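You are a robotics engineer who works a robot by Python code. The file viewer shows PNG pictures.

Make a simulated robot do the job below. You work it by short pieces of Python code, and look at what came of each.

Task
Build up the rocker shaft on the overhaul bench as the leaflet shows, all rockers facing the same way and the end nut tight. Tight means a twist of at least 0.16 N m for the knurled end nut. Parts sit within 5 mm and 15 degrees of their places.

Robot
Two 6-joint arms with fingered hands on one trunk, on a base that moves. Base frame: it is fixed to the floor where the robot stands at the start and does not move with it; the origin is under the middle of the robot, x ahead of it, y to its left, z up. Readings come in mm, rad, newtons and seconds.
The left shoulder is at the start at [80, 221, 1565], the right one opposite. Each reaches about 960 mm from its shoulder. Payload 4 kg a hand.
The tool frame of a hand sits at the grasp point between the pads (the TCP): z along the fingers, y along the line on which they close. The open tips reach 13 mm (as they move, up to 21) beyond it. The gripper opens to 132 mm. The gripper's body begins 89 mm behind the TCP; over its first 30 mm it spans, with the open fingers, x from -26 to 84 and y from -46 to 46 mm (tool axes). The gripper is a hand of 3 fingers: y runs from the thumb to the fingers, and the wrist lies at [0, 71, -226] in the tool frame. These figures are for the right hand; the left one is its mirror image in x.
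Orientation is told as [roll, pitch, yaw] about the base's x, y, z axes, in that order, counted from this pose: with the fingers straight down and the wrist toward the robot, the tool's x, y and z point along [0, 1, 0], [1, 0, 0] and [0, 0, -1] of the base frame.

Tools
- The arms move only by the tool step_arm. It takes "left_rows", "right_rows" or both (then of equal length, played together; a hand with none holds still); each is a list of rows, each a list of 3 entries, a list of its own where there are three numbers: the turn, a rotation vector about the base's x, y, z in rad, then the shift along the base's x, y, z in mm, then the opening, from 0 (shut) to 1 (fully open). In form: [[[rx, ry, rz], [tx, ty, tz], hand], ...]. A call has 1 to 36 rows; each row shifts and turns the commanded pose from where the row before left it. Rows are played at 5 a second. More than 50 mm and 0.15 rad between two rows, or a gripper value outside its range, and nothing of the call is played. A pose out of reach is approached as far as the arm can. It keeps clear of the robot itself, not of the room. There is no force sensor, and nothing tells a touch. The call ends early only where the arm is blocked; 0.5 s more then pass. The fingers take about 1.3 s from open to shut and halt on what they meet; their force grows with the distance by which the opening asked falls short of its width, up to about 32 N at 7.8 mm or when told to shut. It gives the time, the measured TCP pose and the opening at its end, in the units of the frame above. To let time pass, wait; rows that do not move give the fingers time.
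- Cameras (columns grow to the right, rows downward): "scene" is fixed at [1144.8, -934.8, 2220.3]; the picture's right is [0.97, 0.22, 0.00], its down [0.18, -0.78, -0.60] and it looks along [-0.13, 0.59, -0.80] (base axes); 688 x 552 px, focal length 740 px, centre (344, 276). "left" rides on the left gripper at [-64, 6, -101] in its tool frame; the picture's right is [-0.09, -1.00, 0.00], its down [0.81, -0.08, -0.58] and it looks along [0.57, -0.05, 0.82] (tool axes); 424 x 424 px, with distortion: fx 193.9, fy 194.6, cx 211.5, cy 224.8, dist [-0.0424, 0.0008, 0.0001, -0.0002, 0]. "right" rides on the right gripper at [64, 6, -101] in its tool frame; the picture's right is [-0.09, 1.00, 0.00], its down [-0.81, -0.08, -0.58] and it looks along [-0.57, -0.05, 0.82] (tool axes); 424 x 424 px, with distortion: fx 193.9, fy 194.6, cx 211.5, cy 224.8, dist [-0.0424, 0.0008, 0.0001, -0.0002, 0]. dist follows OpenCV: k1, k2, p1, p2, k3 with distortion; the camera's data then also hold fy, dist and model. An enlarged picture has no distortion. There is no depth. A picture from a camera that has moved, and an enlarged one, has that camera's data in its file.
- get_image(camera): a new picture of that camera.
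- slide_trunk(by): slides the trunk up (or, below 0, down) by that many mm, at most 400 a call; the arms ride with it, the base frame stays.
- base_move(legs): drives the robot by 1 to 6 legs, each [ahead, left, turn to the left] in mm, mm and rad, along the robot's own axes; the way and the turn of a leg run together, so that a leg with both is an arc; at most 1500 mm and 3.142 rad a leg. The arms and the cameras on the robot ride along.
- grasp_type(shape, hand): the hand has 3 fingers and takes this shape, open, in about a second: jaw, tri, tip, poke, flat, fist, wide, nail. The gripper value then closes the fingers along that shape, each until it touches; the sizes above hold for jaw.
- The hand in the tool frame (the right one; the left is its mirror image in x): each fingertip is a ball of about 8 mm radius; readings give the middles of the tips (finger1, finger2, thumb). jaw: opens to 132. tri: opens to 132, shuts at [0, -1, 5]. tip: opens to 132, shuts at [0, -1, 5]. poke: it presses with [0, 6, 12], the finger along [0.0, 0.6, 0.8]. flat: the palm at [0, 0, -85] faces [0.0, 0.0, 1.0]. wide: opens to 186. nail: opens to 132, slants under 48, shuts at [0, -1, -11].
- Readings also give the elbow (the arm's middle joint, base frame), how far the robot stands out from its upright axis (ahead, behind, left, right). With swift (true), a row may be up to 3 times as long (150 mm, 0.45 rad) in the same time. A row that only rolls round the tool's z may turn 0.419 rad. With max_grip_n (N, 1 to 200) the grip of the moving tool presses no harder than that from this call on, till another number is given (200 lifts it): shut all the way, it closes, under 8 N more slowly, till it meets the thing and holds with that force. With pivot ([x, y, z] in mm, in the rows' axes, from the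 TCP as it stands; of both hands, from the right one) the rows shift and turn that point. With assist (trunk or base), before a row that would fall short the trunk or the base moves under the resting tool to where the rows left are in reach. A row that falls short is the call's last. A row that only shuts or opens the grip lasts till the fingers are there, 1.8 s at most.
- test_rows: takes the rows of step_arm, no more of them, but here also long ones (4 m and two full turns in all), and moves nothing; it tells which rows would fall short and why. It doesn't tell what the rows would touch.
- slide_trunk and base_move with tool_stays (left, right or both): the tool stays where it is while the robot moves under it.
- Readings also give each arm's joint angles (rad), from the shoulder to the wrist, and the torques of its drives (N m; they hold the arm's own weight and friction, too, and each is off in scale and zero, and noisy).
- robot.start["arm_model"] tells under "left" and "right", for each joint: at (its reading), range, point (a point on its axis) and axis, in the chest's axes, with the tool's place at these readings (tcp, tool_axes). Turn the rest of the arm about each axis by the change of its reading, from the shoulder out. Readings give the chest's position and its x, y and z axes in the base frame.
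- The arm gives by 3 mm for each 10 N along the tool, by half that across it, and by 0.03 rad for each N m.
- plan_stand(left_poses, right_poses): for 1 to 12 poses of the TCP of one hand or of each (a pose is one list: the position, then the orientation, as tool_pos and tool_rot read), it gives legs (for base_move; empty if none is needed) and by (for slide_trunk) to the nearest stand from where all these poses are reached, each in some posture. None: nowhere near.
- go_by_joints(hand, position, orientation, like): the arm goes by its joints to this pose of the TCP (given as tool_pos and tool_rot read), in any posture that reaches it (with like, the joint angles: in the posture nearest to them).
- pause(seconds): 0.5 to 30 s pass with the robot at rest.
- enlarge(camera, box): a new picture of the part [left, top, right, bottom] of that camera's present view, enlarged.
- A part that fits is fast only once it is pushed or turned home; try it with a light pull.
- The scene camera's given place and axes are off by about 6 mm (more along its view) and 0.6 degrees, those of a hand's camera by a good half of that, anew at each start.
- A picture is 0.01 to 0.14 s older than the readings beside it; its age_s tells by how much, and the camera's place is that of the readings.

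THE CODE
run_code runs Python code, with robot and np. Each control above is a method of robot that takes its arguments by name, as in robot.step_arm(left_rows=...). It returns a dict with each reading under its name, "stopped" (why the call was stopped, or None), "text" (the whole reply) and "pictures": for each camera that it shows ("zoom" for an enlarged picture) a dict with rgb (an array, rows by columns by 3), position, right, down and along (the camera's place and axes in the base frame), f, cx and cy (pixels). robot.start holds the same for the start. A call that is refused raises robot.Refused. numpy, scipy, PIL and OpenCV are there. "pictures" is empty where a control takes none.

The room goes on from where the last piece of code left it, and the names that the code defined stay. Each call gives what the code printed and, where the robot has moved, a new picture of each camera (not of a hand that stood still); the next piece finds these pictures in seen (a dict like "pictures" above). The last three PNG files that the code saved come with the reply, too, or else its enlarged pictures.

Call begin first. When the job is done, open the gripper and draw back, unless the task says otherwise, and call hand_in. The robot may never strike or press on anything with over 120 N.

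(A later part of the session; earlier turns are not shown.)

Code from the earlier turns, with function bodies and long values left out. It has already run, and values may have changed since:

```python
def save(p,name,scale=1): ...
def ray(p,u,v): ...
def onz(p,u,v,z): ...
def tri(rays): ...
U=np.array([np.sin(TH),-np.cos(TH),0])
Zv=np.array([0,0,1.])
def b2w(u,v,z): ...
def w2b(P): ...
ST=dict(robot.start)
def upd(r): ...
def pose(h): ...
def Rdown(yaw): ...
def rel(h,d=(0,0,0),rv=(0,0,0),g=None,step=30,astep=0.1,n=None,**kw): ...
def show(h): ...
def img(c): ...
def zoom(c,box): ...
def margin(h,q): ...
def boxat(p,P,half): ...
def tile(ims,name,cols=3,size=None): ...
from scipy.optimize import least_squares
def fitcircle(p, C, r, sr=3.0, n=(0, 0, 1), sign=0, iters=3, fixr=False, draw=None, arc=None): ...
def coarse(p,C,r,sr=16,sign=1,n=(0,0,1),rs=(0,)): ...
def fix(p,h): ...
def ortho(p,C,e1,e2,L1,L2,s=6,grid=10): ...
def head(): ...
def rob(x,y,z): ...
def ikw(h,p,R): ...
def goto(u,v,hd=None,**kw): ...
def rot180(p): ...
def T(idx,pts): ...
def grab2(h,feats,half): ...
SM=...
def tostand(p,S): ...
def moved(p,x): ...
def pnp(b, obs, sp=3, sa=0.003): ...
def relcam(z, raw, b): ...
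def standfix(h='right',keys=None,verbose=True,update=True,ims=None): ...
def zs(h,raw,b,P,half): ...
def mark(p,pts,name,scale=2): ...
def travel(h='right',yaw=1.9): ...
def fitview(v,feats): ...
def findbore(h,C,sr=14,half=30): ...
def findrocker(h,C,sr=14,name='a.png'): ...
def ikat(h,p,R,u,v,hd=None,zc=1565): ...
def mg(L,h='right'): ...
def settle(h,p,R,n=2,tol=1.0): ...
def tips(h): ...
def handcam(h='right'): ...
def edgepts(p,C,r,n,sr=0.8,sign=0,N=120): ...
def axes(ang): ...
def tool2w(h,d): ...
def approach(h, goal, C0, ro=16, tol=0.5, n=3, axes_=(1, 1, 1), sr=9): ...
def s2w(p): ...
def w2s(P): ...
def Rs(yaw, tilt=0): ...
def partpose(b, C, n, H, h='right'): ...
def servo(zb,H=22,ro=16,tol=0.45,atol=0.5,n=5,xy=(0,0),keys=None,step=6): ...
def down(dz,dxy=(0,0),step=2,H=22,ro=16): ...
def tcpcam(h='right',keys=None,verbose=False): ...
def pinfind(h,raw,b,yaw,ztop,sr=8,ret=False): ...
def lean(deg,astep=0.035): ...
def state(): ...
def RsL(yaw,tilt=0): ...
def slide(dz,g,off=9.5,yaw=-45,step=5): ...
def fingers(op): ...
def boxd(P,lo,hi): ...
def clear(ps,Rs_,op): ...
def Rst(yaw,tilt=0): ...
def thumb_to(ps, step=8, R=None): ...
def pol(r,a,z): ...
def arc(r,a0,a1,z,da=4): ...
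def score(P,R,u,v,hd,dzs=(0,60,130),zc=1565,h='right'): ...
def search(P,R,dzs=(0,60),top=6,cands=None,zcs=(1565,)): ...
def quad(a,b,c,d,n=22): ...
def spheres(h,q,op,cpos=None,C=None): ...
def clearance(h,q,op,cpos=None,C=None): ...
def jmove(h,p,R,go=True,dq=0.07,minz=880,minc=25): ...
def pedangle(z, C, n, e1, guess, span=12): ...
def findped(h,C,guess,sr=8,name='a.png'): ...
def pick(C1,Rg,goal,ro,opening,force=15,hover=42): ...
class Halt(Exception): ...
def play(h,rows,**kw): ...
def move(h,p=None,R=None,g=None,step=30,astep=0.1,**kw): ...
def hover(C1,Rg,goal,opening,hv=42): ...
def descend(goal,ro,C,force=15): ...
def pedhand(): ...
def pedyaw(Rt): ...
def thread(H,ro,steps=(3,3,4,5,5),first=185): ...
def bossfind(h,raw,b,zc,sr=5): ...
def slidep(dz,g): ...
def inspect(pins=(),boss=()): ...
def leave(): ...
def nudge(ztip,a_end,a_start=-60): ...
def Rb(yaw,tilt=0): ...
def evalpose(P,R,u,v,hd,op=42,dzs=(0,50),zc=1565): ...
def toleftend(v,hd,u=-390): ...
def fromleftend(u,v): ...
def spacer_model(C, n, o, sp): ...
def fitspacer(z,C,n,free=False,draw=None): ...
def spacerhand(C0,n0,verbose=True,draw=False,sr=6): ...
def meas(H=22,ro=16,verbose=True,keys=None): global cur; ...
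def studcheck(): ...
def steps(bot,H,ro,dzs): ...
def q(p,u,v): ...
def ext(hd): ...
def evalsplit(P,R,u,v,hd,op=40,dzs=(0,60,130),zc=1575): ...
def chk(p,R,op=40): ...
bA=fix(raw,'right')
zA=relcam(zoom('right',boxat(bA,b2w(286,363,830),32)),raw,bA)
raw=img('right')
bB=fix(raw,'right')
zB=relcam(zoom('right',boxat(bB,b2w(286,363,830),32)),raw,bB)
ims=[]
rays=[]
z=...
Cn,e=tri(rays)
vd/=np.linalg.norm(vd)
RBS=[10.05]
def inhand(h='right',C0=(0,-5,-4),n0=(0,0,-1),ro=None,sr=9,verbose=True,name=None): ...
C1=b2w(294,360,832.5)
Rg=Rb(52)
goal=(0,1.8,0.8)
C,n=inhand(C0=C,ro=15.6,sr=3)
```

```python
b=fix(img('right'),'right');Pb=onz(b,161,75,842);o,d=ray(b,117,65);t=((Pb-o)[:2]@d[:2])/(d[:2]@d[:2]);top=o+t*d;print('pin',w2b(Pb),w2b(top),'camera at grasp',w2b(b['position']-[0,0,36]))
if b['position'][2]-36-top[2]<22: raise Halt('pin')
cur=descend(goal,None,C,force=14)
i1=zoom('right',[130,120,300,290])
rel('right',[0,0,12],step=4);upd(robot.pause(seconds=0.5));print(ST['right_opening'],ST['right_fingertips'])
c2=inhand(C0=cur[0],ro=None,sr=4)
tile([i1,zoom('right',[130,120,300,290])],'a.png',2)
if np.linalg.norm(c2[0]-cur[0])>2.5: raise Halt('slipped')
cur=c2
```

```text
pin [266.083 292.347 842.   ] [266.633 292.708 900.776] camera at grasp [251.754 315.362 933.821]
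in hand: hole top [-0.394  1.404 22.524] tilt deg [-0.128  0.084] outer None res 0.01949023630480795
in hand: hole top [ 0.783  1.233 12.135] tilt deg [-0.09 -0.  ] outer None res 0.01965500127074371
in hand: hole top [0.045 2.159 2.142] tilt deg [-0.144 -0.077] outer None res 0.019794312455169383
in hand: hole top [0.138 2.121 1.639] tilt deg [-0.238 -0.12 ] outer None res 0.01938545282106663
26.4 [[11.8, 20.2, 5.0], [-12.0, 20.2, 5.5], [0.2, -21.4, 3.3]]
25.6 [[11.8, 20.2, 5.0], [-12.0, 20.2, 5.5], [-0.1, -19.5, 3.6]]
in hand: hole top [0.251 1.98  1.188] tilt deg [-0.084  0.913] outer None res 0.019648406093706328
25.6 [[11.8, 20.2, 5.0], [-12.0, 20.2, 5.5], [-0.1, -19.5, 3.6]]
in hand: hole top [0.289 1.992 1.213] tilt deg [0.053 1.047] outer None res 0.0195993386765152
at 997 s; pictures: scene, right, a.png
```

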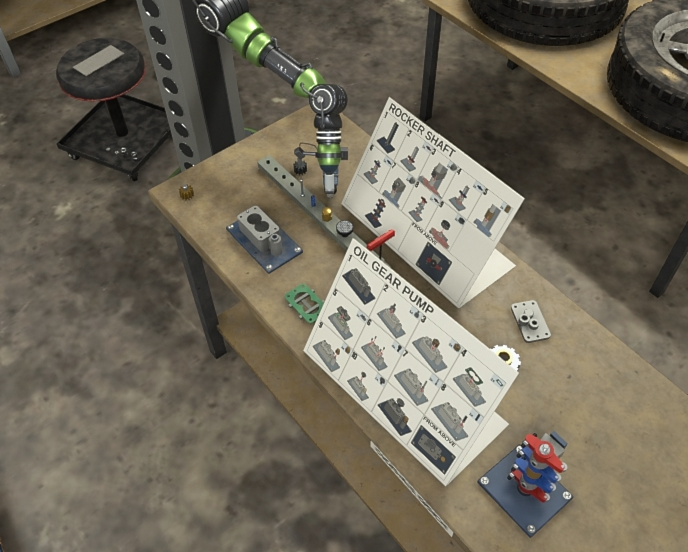

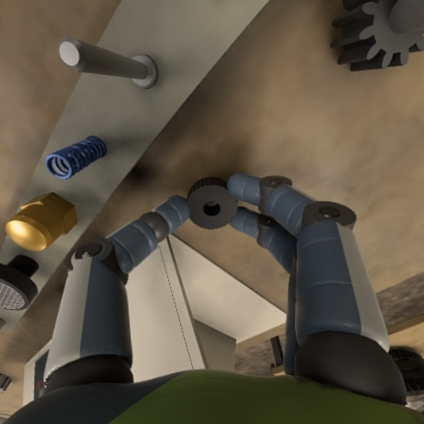

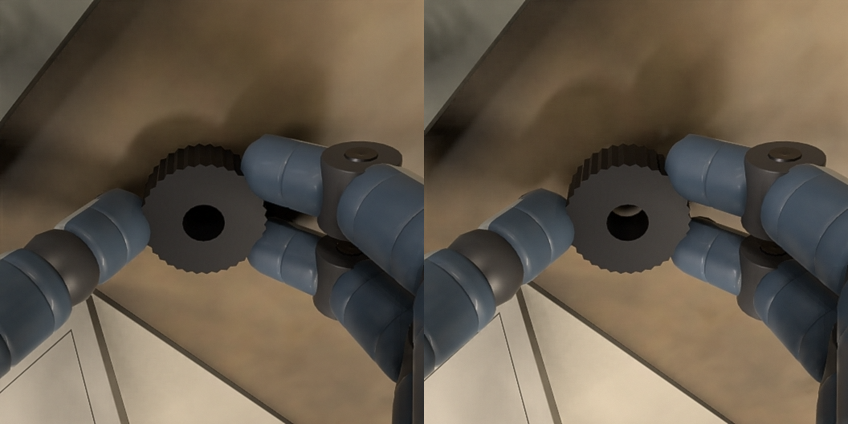

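```python
show('right'); show('left')
print(ST.keys())
```

```text
right w [810.9 336.5 843.2] b [293.85  359.466 843.2  ] rpy [0.003, -0.001, 1.776] open 25.6 q [0.098, 0.4, 0.0, 0.944, -0.658, -0.983, -1.951] chest [343.8, 859.0, 1515.1]
left w [ 888.1  932.5 1090.9] b [ -34.518  862.806 1090.9  ] rpy [0.004, 0.001, -2.347] open 131.8 q [-0.075, 0.108, 0.0, 2.094, -0.677, -1.845, -2.231] chest [343.8, 859.0, 1515.1]
dict_keys(['stopped', 'text', 'time', 'left_tool_pos', 'left_tool_rot', 'left_opening', 'left_shape', 'left_fingertips', 'left_joint angles', 'left_joint torques', 'left_elbow', 'right_tool_pos', 'right_tool_rot', 'right_opening', 'right_shape', 'right_fingertips', 'right_joint angles', 'right_joint torques', 'right_elbow', 'trunk travel left (down, up)', 'robot x, y, heading', 'stands out', 'chest position', 'chest axes', 'pictures', 'arm_model', "right joints allow a turn about the tool's z of", "left joints allow a turn about the tool's z of", 'stopped in row 3 (right hand)'])
at 997 s; pictures: none, as the robot has not moved
```

```python
rel('right',[0,0,100],step=20)
show('right')
rel('right',-60*U+[0,0,40],step=20)
show('right')
c=inhand(C0=cur[0],n0=cur[1],ro=None,sr=4)
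jmove('right',rob(480,-260,1140-65),Rdown(head()+1.9),go=False)
print(ST['trunk travel left (down, up)'])
```

```text
right w [812.1 336.7 942.5] b [294.633 360.398 942.5  ] rpy [0.001, 0.001, 1.776] open 25.6 q [0.098, 0.342, 0.0, 1.326, -0.567, -1.25, -2.159] chest [343.7, 859.1, 1515.1]
right w [765.5 375.  984.3] b [234.324 359.257 984.3  ] rpy [0.001, 0.001, 1.776] open 25.2 q [0.063, 0.192, 0.0, 1.655, -0.557, -1.417, -2.225] chest [341.9, 859.1, 1516.1]
in hand: hole top [0.412 1.6   1.138] tilt deg [-0.439  0.494] outer None res 0.01963255226179994
jmove rows 7 clear leaflet 120 stand 860 lowest 974 q1 [-0.09  0.09  0.    2.05 -0.71 -1.86 -2.13]
[-766.0, 74.0]
at 1000 s; pictures: scene, right, 2380_zoom.png
```

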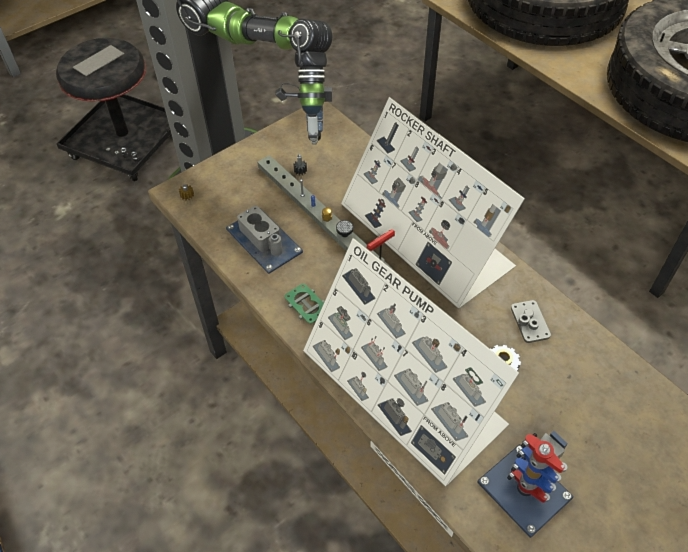

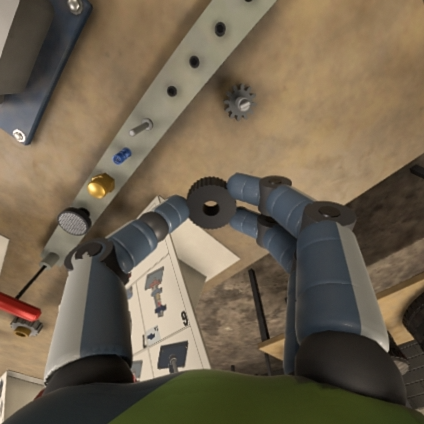

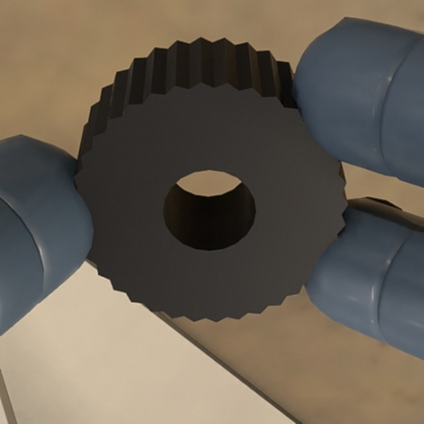

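```python
cur=c
jmove('right',rob(480,-260,1140-65),Rdown(head()+1.9))
upd(robot.slide_trunk(by=65))
show('right');show('left')
z=zoom('scene',[395,195,485,285]);save(z,'leaf8',1.3)
```

```text
jmove rows 7 clear leaflet 120 stand 860 lowest 974 q1 [-0.09  0.09  0.    2.05 -0.71 -1.86 -2.13]
right w [ 702.5  454.4 1140. ] b [ 134.852  378.718 1140.   ] rpy [0.002, 0.002, 1.546] open 25.2 q [-0.084, 0.089, 0.0, 2.07, -0.714, -1.871, -2.133] chest [342.9, 859.1, 1577.9]
left w [ 886.8  933.6 1156. ] b [ -36.221  862.798 1156.   ] rpy [0.003, 0.001, -2.347] open 131.8 q [-0.075, 0.112, 0.0, 2.094, -0.677, -1.848, -2.234] chest [342.9, 859.1, 1577.9]
Traceback (most recent call last):
  File "code116", line 5, in <module>
    z=zoom('scene',[395,195,485,285]);save(z,'leaf8',1.3)
                                      ~~~~^^^^^^^^^^^^^^^
  File "code1", line 9, in save
    im.save(name)
    ~~~~~~~^^^^^^
ValueError: unknown file extension:
at 1004 s; pictures: scene, right, left, 2385_zoom.png
```

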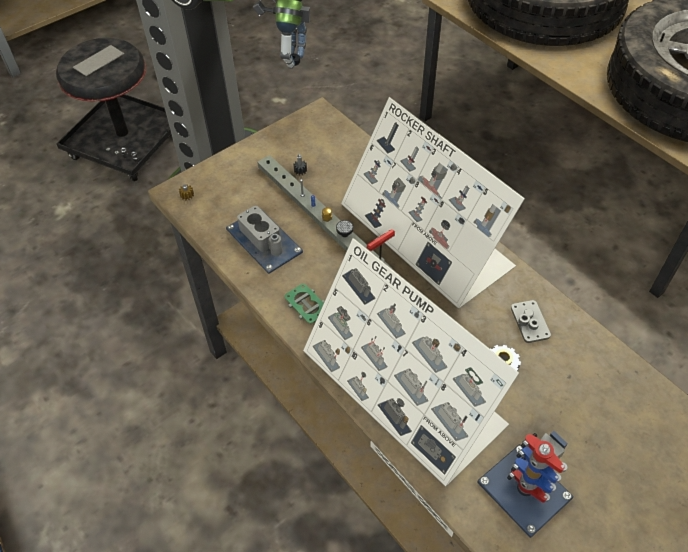

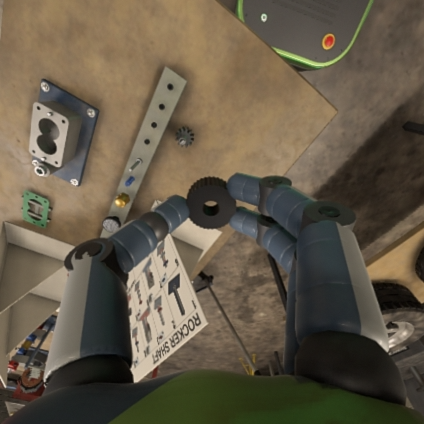

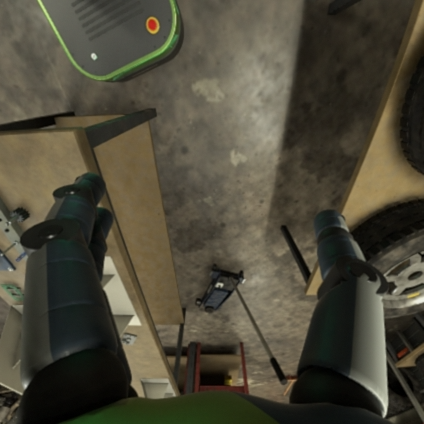

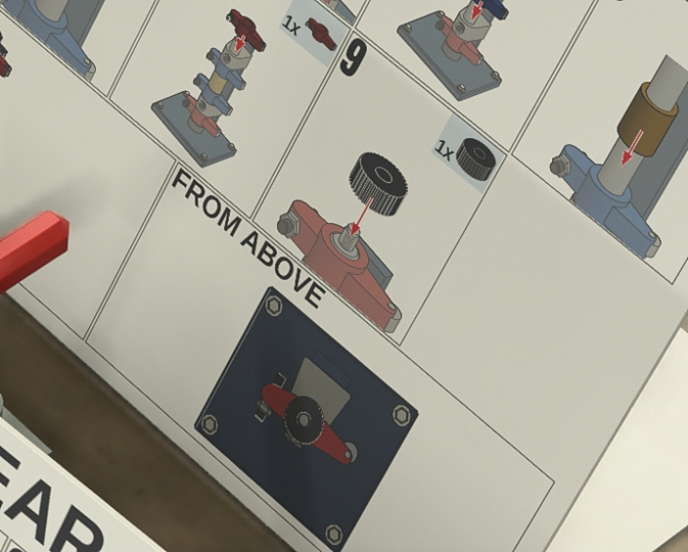

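```python
fromleftend(1210,-400)
show('right');show('left')
c=inhand(C0=cur[0],n0=cur[1],ro=None,sr=4)
for yw in (70,80,90,100,120,150,180,195,205):
    L=[q for q in ikw('right',s2w([0,0,205]),Rs(yw,0)) if q[5]<0]
    print(yw,[ (np.round(q,2),round(margin('right',q),2)) for q in L[:1]])
```

```text
base (array([-414.592,  451.396]), np.float64(52.540229813496495))
base (array([-410.56 , -335.528]), np.float64(52.998596049601154))
base (array([-149.109, -381.426]), np.float64(52.13915935690491))
base (array([ 303.216, -392.129]), np.float64(51.50890578226101))
base (array([1212.052, -395.493]), np.float64(52.13915935690491))
right w [1515.8 -611.6 1140.5] b [1445.602   96.321 1140.5  ] rpy [0.002, 0.001, 2.812] open 25.2 q [-0.086, 0.089, 0.0, 2.072, -0.714, -1.871, -2.135] chest [1021.3, -832.1, 1577.9]
left w [1114.2 -290.4 1155.2] b [ 931.62    79.745 1155.2  ] rpy [0.003, -0.001, -1.085] open 131.8 q [-0.075, 0.113, 0.0, 2.096, -0.677, -1.85, -2.236] chest [1021.3, -832.1, 1577.9]
in hand: hole top [0.397 1.248 0.77 ] tilt deg [-0.41   0.339] outer None res 0.019379255738113166
70 [(array([-0.54,  0.76,  0.  ,  0.72, -0.45, -2.02, -0.75]), np.float64(-0.02))]
80 [(array([-0.56,  0.72,  0.  ,  0.8 , -0.54, -1.98, -0.92]), np.float64(0.03))]
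90 [(array([-0.57,  0.67,  0.  ,  0.88, -0.6 , -1.92, -1.09]), np.float64(0.09))]
100 [(array([-0.58,  0.63,  0.  ,  0.95, -0.65, -1.85, -1.25]), np.float64(0.16))]
120 [(array([-0.59,  0.54,  0.  ,  1.1 , -0.7 , -1.68, -1.55]), np.float64(0.33))]
150 [(array([-0.58,  0.43,  0.  ,  1.28, -0.63, -1.4 , -2.01]), np.float64(0.6))]
180 [(array([-0.53,  0.35,  0.  ,  1.41, -0.37, -1.16, -2.55]), np.float64(0.46))]
195 [(array([-0.5 ,  0.33,  0.  ,  1.44, -0.18, -1.09, -2.86]), np.float64(0.14))]
205 [(array([-0.47,  0.32,  0.  ,  1.44, -0.04, -1.07, -3.08]), np.float64(-0.08))]
at 1024 s; pictures: scene, right, left, 2393_zoom.png
```

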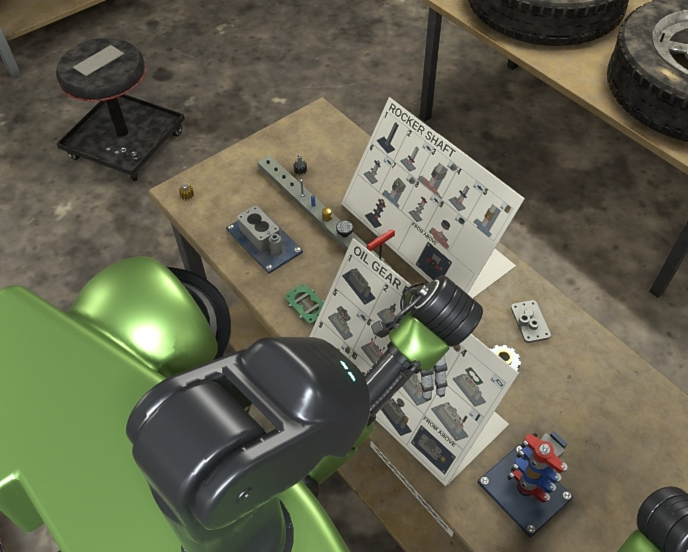

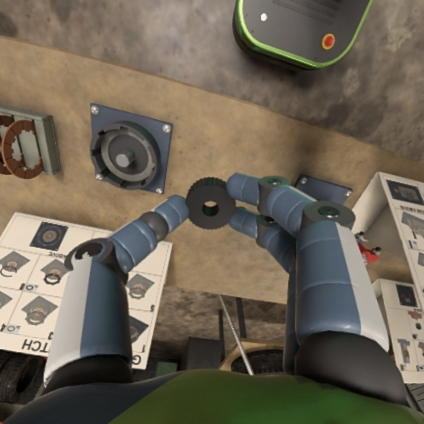

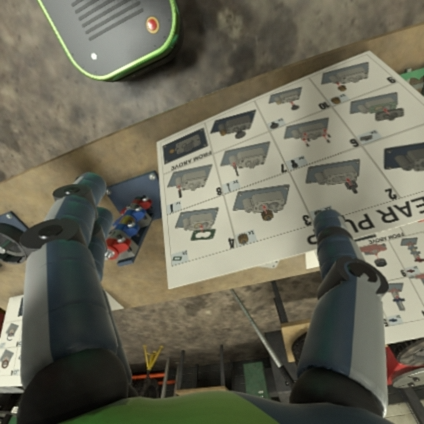

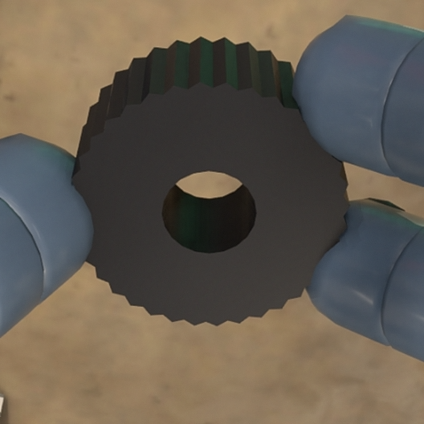

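```python
cur=c
ok=jmove('right',s2w([0,0,270]),Rs(135,0))
show('right')
print(SM.keys())
raw,b=standfix(keys=['wFR','wFL','wBR'],update=True)
```

```text
jmove rows 11 clear leaflet 90 stand 64 lowest 1090 q1 [-0.59  0.5   0.    1.36 -0.69 -1.68 -1.89]
right w [1352.2 -352.2 1102.2] b [1152.733  187.321 1102.2  ] rpy [0.003, 0.004, -3.037] open 25.2 q [-0.59, 0.485, 0.0, 1.386, -0.696, -1.691, -1.895] chest [1021.4, -832.1, 1577.4]
dict_keys(['wFR', 'wFL', 'wBL', 'wBR', 'stud'])
pnp ['wFR', 'wFL', 'wBR'] [-0.011 -0.211  0.62 ] [ 0.355 -0.455 -0.677] res 0.011
at 1028 s; pictures: scene, right, 2398_zoom.png, 2399_zoom.png, 2400_zoom.png
```

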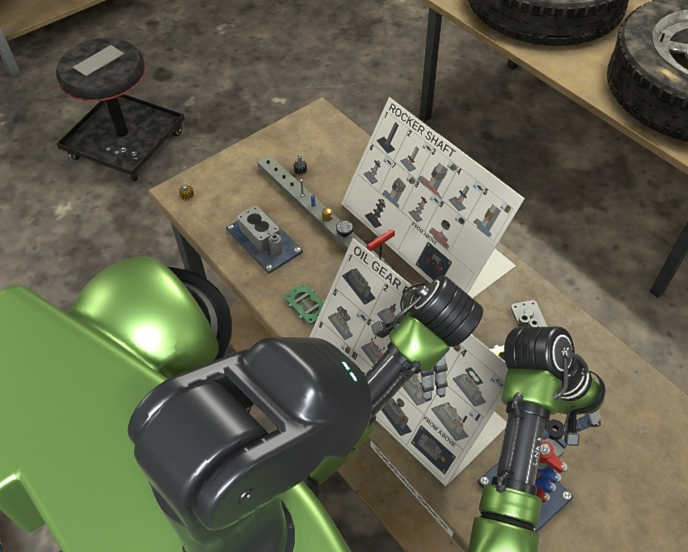

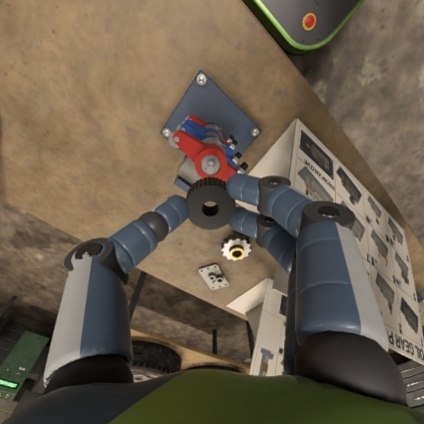

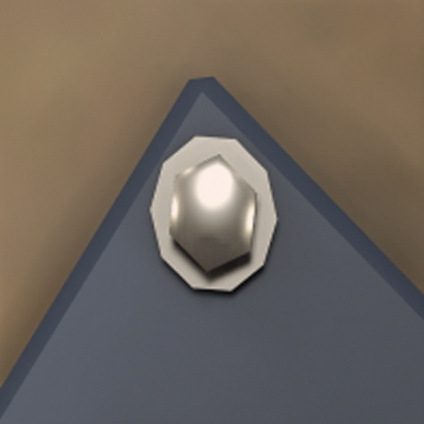

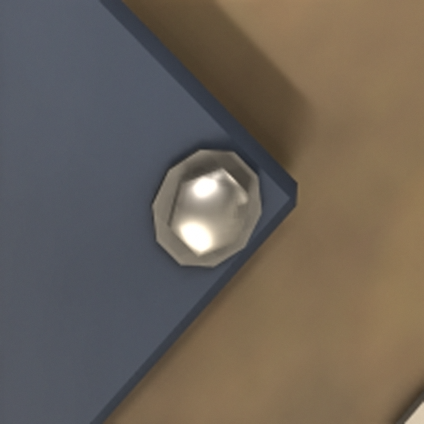

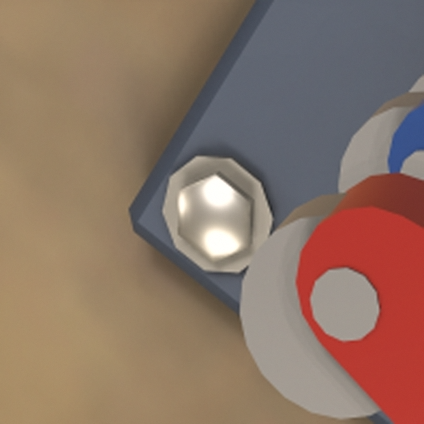

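```python
print(ST['right_fingertips'])
move('right',s2w([0,0,240]),Rs(180,0),step=15)
upd(robot.pause(seconds=0.5))
raw,b=standfix(keys=None,update=False)
r=servo(218,H=13,ro=None,keys=['wFR','wBR','wFL','stud'],n=3)
```

```text
[[12.3, 18.7, 5.1], [-11.9, 19.5, 6.0], [-0.4, -21.3, 3.5]]
pnp ['wFR', 'wFL', 'wBR'] [0.029 0.107 1.125] [-0.154  0.123 -1.972] res 0.005
bottom [  0.044  -0.82  226.79 ] tilt [0.787 0.832] | tcp cam [  0.094   0.47  241.118] read [  0.885  -0.969 242.163] | hand [0.135 1.1   1.331] [ 0.626 -0.808]
bottom [ -0.054   0.181 218.368] tilt [-0.799 -1.07 ] | tcp cam [ -0.455   1.064 232.539] read [ -0.633   0.12  233.263] | hand [0.21  1.142 1.16 ] [-0.232  0.244]
bottom [ -0.159   0.288 218.005] tilt [0.553 0.631] | tcp cam [ -0.048   1.55  232.487] read [  1.006   0.796 232.763] | hand [0.023 1.106 1.493] [ 0.267 -0.133]
bottom [  0.756  -0.024 218.301] tilt [-0.4   -0.161] | tcp cam [  0.452   1.074 232.481] read [  1.275  -0.656 232.363] | hand [0.208 1.139 1.178] [-0.057 -0.06 ]
at 1035 s; pictures: scene, right, 2440_zoom.png, 2441_zoom.png, 2443_zoom.png
```

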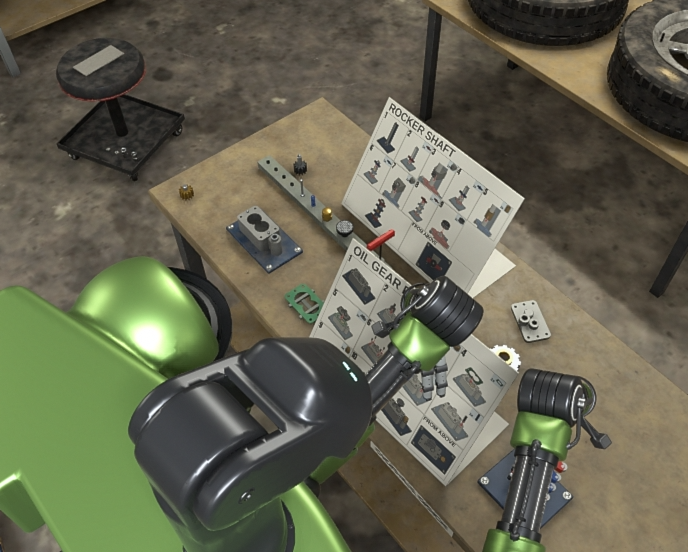

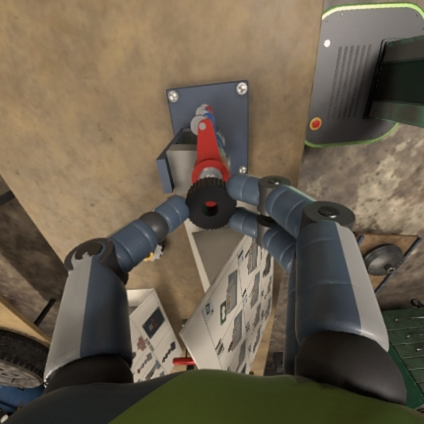

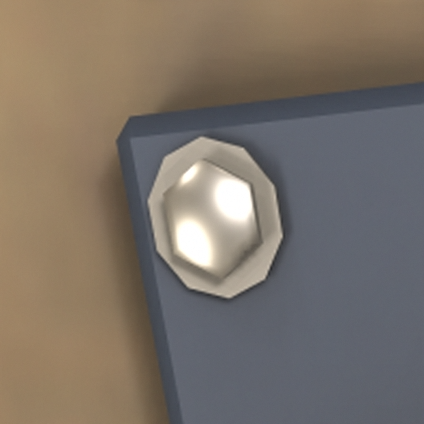

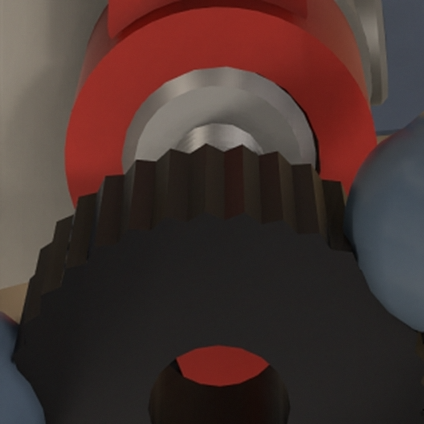

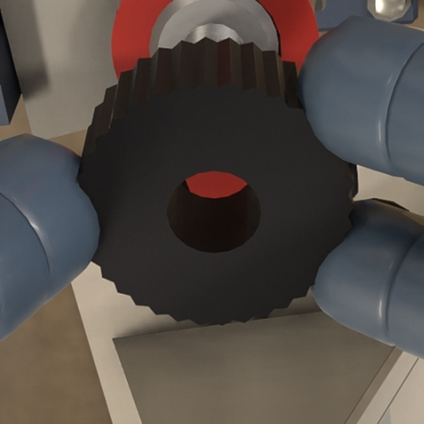

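```python
K3=['wFR','wBR','wFL']
r=servo(196.5,H=13,ro=None,keys=K3,n=4,atol=2.5,tol=0.4)
print(r[3])
print(ST['right_joint torques'])
```

```text
bottom [  0.748   0.014 218.305] tilt [-0.328 -0.361] | tcp cam [  0.45    1.073 232.48 ] read [  1.275  -0.656 232.363] | hand [0.218 1.145 1.172] [0.015 0.139]
bottom [  0.497   0.646 195.556] tilt [ 0.461 -0.417] | tcp cam [  0.487   1.676 209.962] read [  1.004   1.436 209.663] | hand [0.11  1.131 1.402] [0.716 0.178]
bottom [ -0.859  -0.697 196.448] tilt [-0.22 -0.43] | tcp cam [ -1.047   0.333 210.773] read [ -1.54    0.93  211.863] | hand [0.132 1.134 1.32 ] [0.128 0.113]
bottom [ -0.686  -0.083 196.494] tilt [-0.35  -0.452] | tcp cam [ -0.913   0.943 210.793] read [ -1.401   1.555 211.863] | hand [0.141 1.136 1.294] [-0.003  0.134]
bottom [  0.423   0.16  196.27 ] tilt [ 0.483 -0.338] | tcp cam [  0.437   1.199 210.723] read [  1.429   0.11  211.663] | hand [0.087 1.121 1.451] [0.868 0.131]
[[ 1.    -0.001  0.007]
 [-0.001 -1.     0.004]
 [ 0.007 -0.004 -1.   ]]
[0.98, 16.13, -0.17, 7.9, -0.34, 0.35, -0.1]
at 1039 s; pictures: scene, right, 2479_zoom.png, 2480_zoom.png, 2482_zoom.png
```

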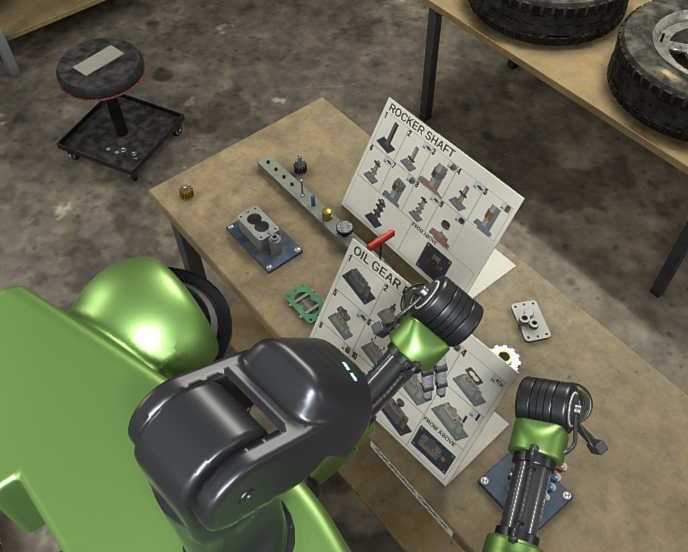

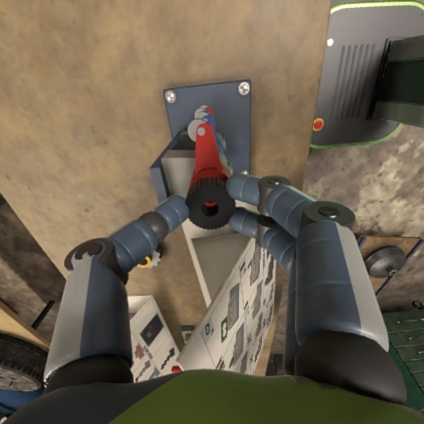

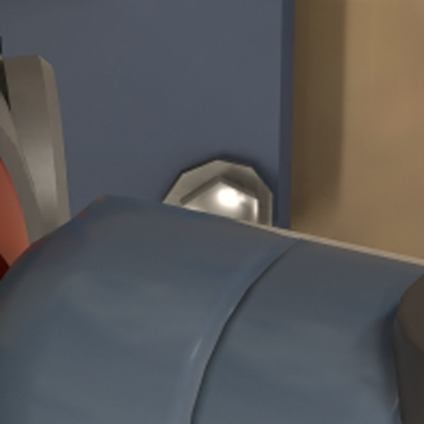

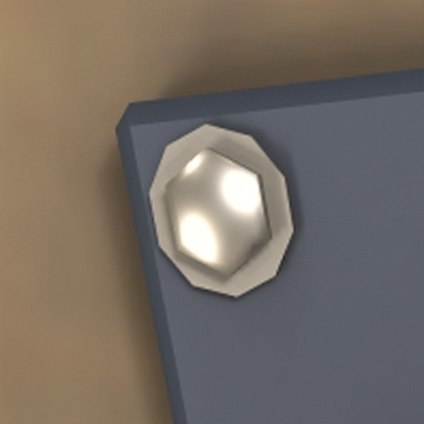

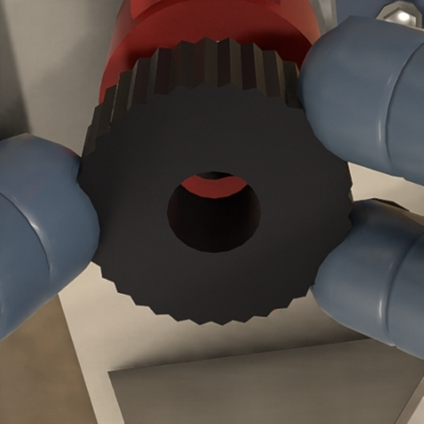

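```python
K2=['wFR','wBR']
def nm(keys=K2):
    r=meas(13,None,keys=keys);print('   torq',ST['right_joint torques'],'open',ST['right_opening']);return r
for i in range(3):
    rel('right',[0,0,-2.0],n=2);upd(robot.pause(seconds=0.5));r=nm()
```

```text
bottom [  0.026   0.223 194.053] tilt [ 0.345 -0.212] | tcp cam [ -0.008   1.295 208.474] read [  0.724   0.826 207.963] | hand [0.104 1.125 1.417] [ 0.744 -0.011]
   torq [0.57, 16.57, -0.21, 7.84, -0.38, 0.39, -0.04] open 25.2
bottom [  0.365   0.342 192.153] tilt [ 0.061 -0.487] | tcp cam [  0.198   1.361 206.439] read [  0.396   1.075 206.363] | hand [0.174 1.138 1.28 ] [0.435 0.131]
   torq [0.79, 16.46, 0.0, 7.61, -0.39, 0.42, -0.01] open 25.2
bottom [ -0.167   0.28  190.943] tilt [ 0.169 -0.311] | tcp cam [ -0.299   1.337 205.256] read [  0.631   0.623 206.963] | hand [0.163 1.134 1.309] [0.538 0.027]
   torq [1.04, 16.33, -0.39, 7.81, -0.37, 0.43, -0.09] open 25.2
at 1043 s; pictures: scene, right, 2501_zoom.png, 2502_zoom.png, 2504_zoom.png
```

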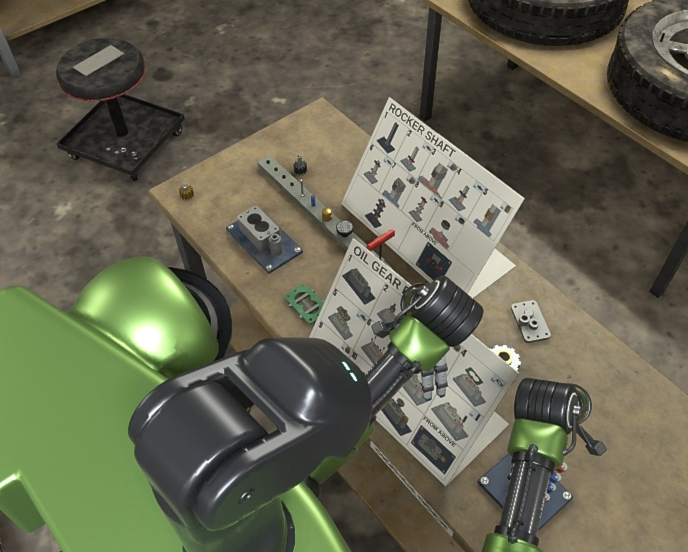

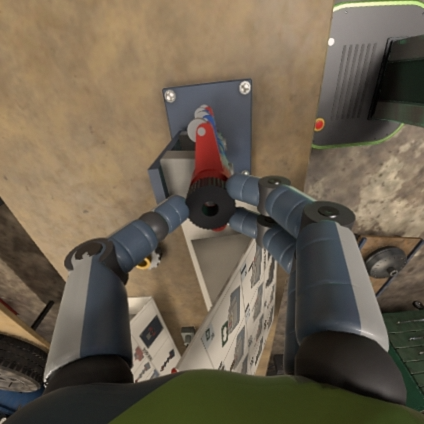

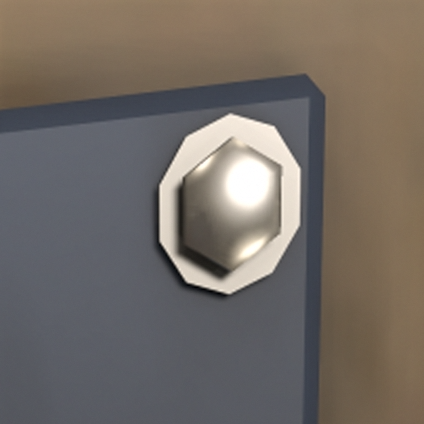

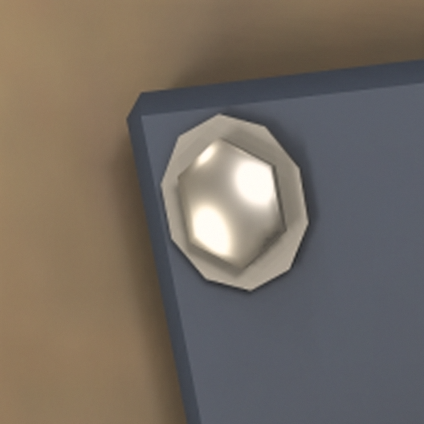

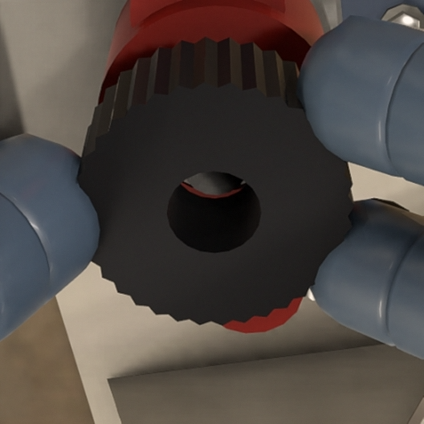

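```python
rel('right',[0,0,-1.5],n=2);upd(robot.pause(seconds=0.5));r=nm()
print(r[3])
```

```text
bottom [  0.171   0.253 189.133] tilt [ 0.36  -0.502] | tcp cam [  0.178   1.262 203.605] read [  0.538   0.42  203.663] | hand [0.065 1.129 1.469] [0.76  0.267]
   torq [0.91, 16.17, 0.21, 7.84, -0.39, 0.34, 0.01] open 25.2
[[ 1.    -0.001  0.007]
 [-0.001 -1.     0.004]
 [ 0.007 -0.004 -1.   ]]
at 1044 s; pictures: scene, 2509_zoom.png, 2510_zoom.png, 2512_zoom.png
```

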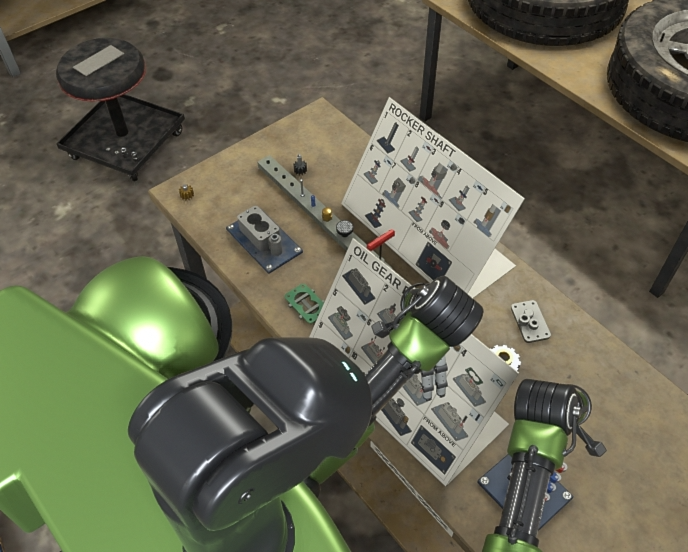

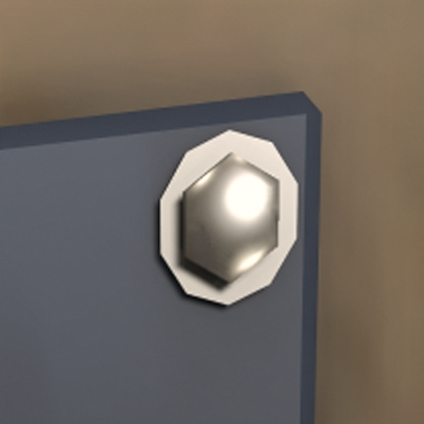

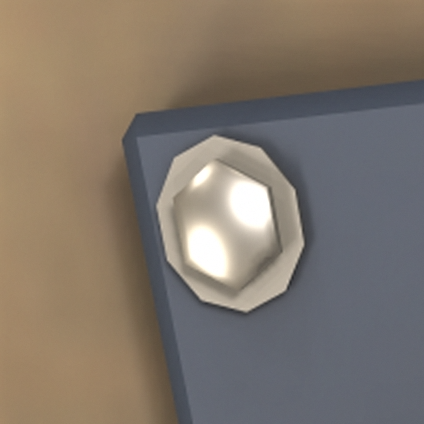

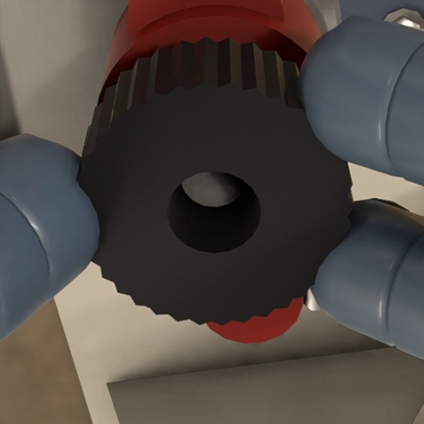

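```python
zl=r[0][2]
for i in range(2):
    rel('right',[0,0,-1.5],n=2);upd(robot.pause(seconds=0.5));r=nm()
    if zl-r[0][2]<0.6: break
    zl=r[0][2]
```

```text
bottom [ -0.164   0.094 186.406] tilt [ 0.986 -0.179] | tcp cam [  0.172   1.216 201.161] read [  0.88    0.952 200.863] | hand [-0.12   1.171  1.75 ] [ 1.299 -0.096]
   torq [1.3, 17.35, -0.35, 7.93, -0.7, 0.46, -0.14] open 25.2
bottom [ -0.174   0.075 186.28 ] tilt [ 0.874 -0.307] | tcp cam [  0.116   1.271 200.842] read [  0.818   1.03  200.663] | hand [-0.099  1.273  1.557] [1.187 0.026]
   torq [1.35, 16.68, -0.05, 7.3, -0.56, 0.59, -0.1] open 25.2
at 1046 s; pictures: scene, 2524_zoom.png, 2525_zoom.png, 2527_zoom.png
```

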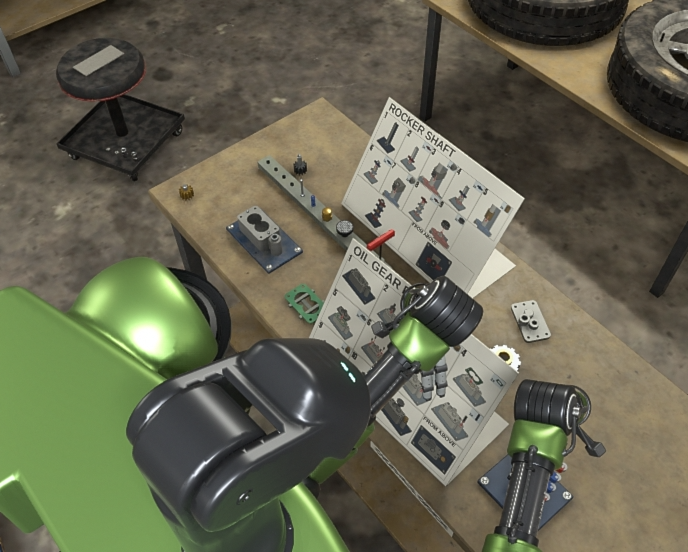

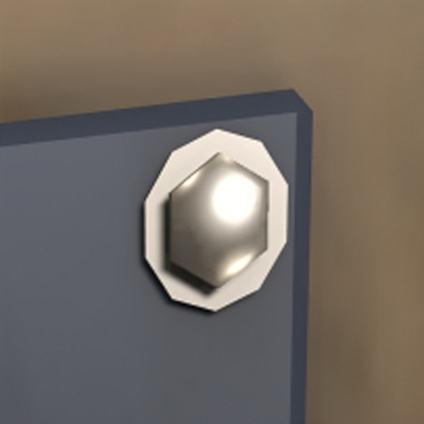

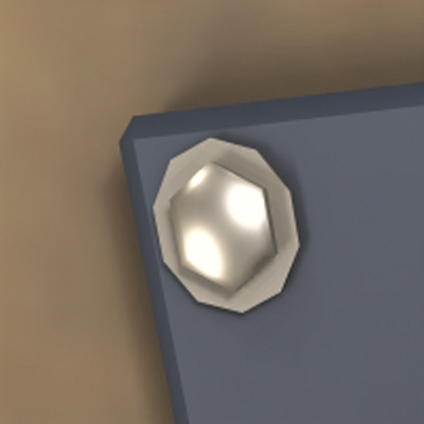

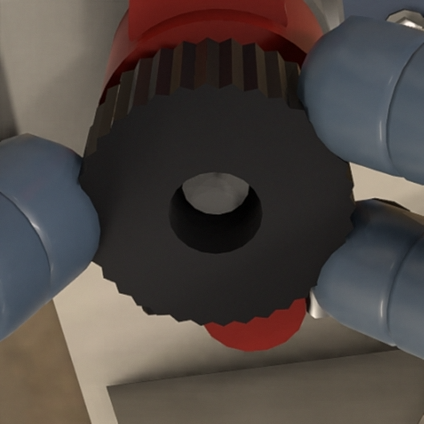

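```python
rel('right',[0,0,-1.0],n=2);upd(robot.pause(seconds=0.5));r=nm()
print(ST["right joints allow a turn about the tool's z of"], ST['right_joint angles'])
```

```text
bottom [ -0.196   0.036 186.366] tilt [ 1.064 -0.221] | tcp cam [  0.09    1.308 200.583] read [  0.818   1.03  200.363] | hand [-0.05   1.329  1.212] [ 1.365 -0.095]
   torq [1.67, 16.02, -0.08, 6.56, -0.53, 0.59, -0.03] open 25.3
[1.92, -0.349] [-0.532, 0.34, 0.0, 1.407, -0.386, -1.152, -2.541]
at 1047 s; pictures: scene, 2532_zoom.png, 2533_zoom.png, 2535_zoom.png
```

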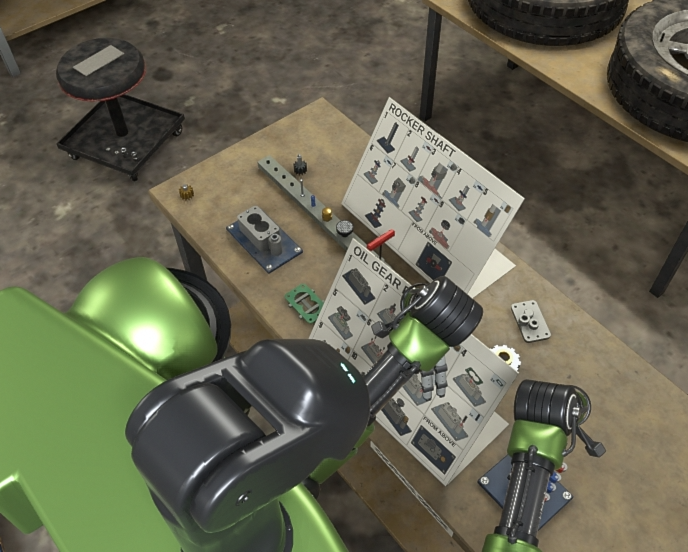

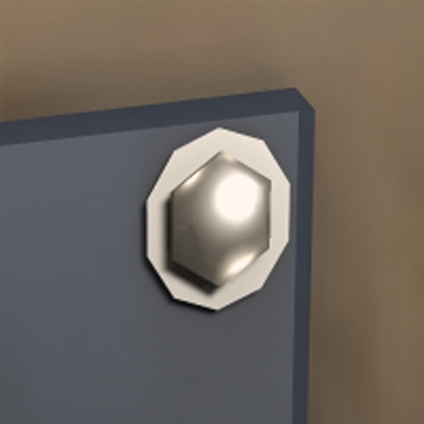

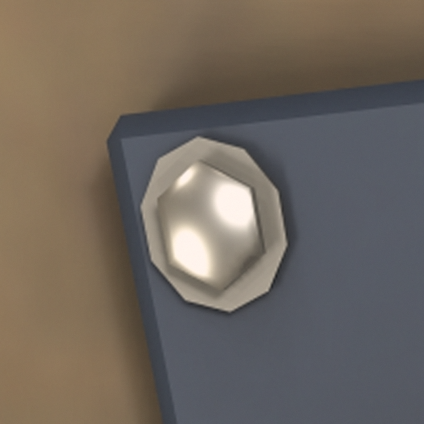

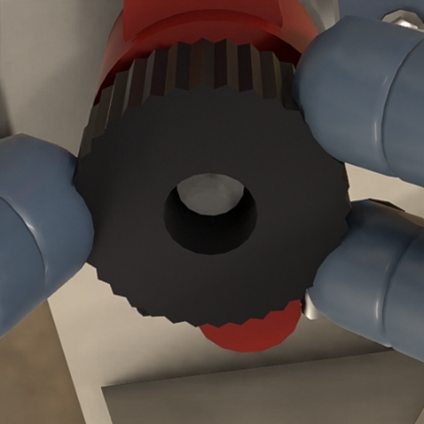

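```python
from scipy.ndimage import map_coordinates, gaussian_filter
def knurl(C=None,n=(0,0,-1),name=None):
    # phase of the knurl in the hand frame, from the top-face outline
    raw,b=handcam('right');C=np.array(cur[0] if C is None else C,float)
    z=relcam(zoom('right',boxat(b,C,24)),raw,b)
    g=np.asarray(z['rgb']).astype(float).mean(2);g=gaussian_filter(g,0.7)
    th=np.radians(np.arange(0,360,0.5));rr=np.arange(13.5,17.5,0.05)
    P=C+np.stack([np.outer(np.cos(th),rr),np.outer(np.sin(th),rr),np.zeros((len(th),len(rr)))],-1)
    D=P-z['position'];d=D@z['along']
    u=z['cx']+z['f']*(D@z['right'])/d;v=z['cy']+z['f']*(D@z['down'])/d
    I=map_coordinates(g,[v,u],order=1)
    return th,rr,I,z
th,rr,I,z=knurl()
from PIL import Image
Image.fromarray(np.clip(I.T[::-1]*2,0,255).astype(np.uint8)).resize((1440,240)).save('kn.png')
def turn(deg,dz=0,astep=0.08,**kw):
    p,R=pose('right');pv=R@np.array([0,1.3,0])
    return rel('right',[0,0,dz],[0,0,np.radians(deg)],astep=astep,pivot=[float(x) for x in pv],**kw)
turn(-28,-0.1);upd(robot.pause(seconds=0.5));r=nm(K3)
th,rr,I2,z=knurl()
Image.fromarray(np.clip(np.vstack([I.T[::-1],I2.T[::-1]])*2,0,255).astype(np.uint8)).resize((1440,480)).save('kn.png')
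save(z,'nut.png',1.3)
```

```text
bottom [  0.536  -0.616 187.064] tilt [-1.511  3.153] | tcp cam [  0.756   1.086 200.611] read [  2.726  -0.387 200.363] | hand [-0.041  1.138  0.565] [-2.448 -2.404]
   torq [1.29, 14.86, -0.1, 5.33, -0.5, -0.29, -0.14] open 25.1
at 1049 s; pictures: scene, right, kn.png, nut.png
```

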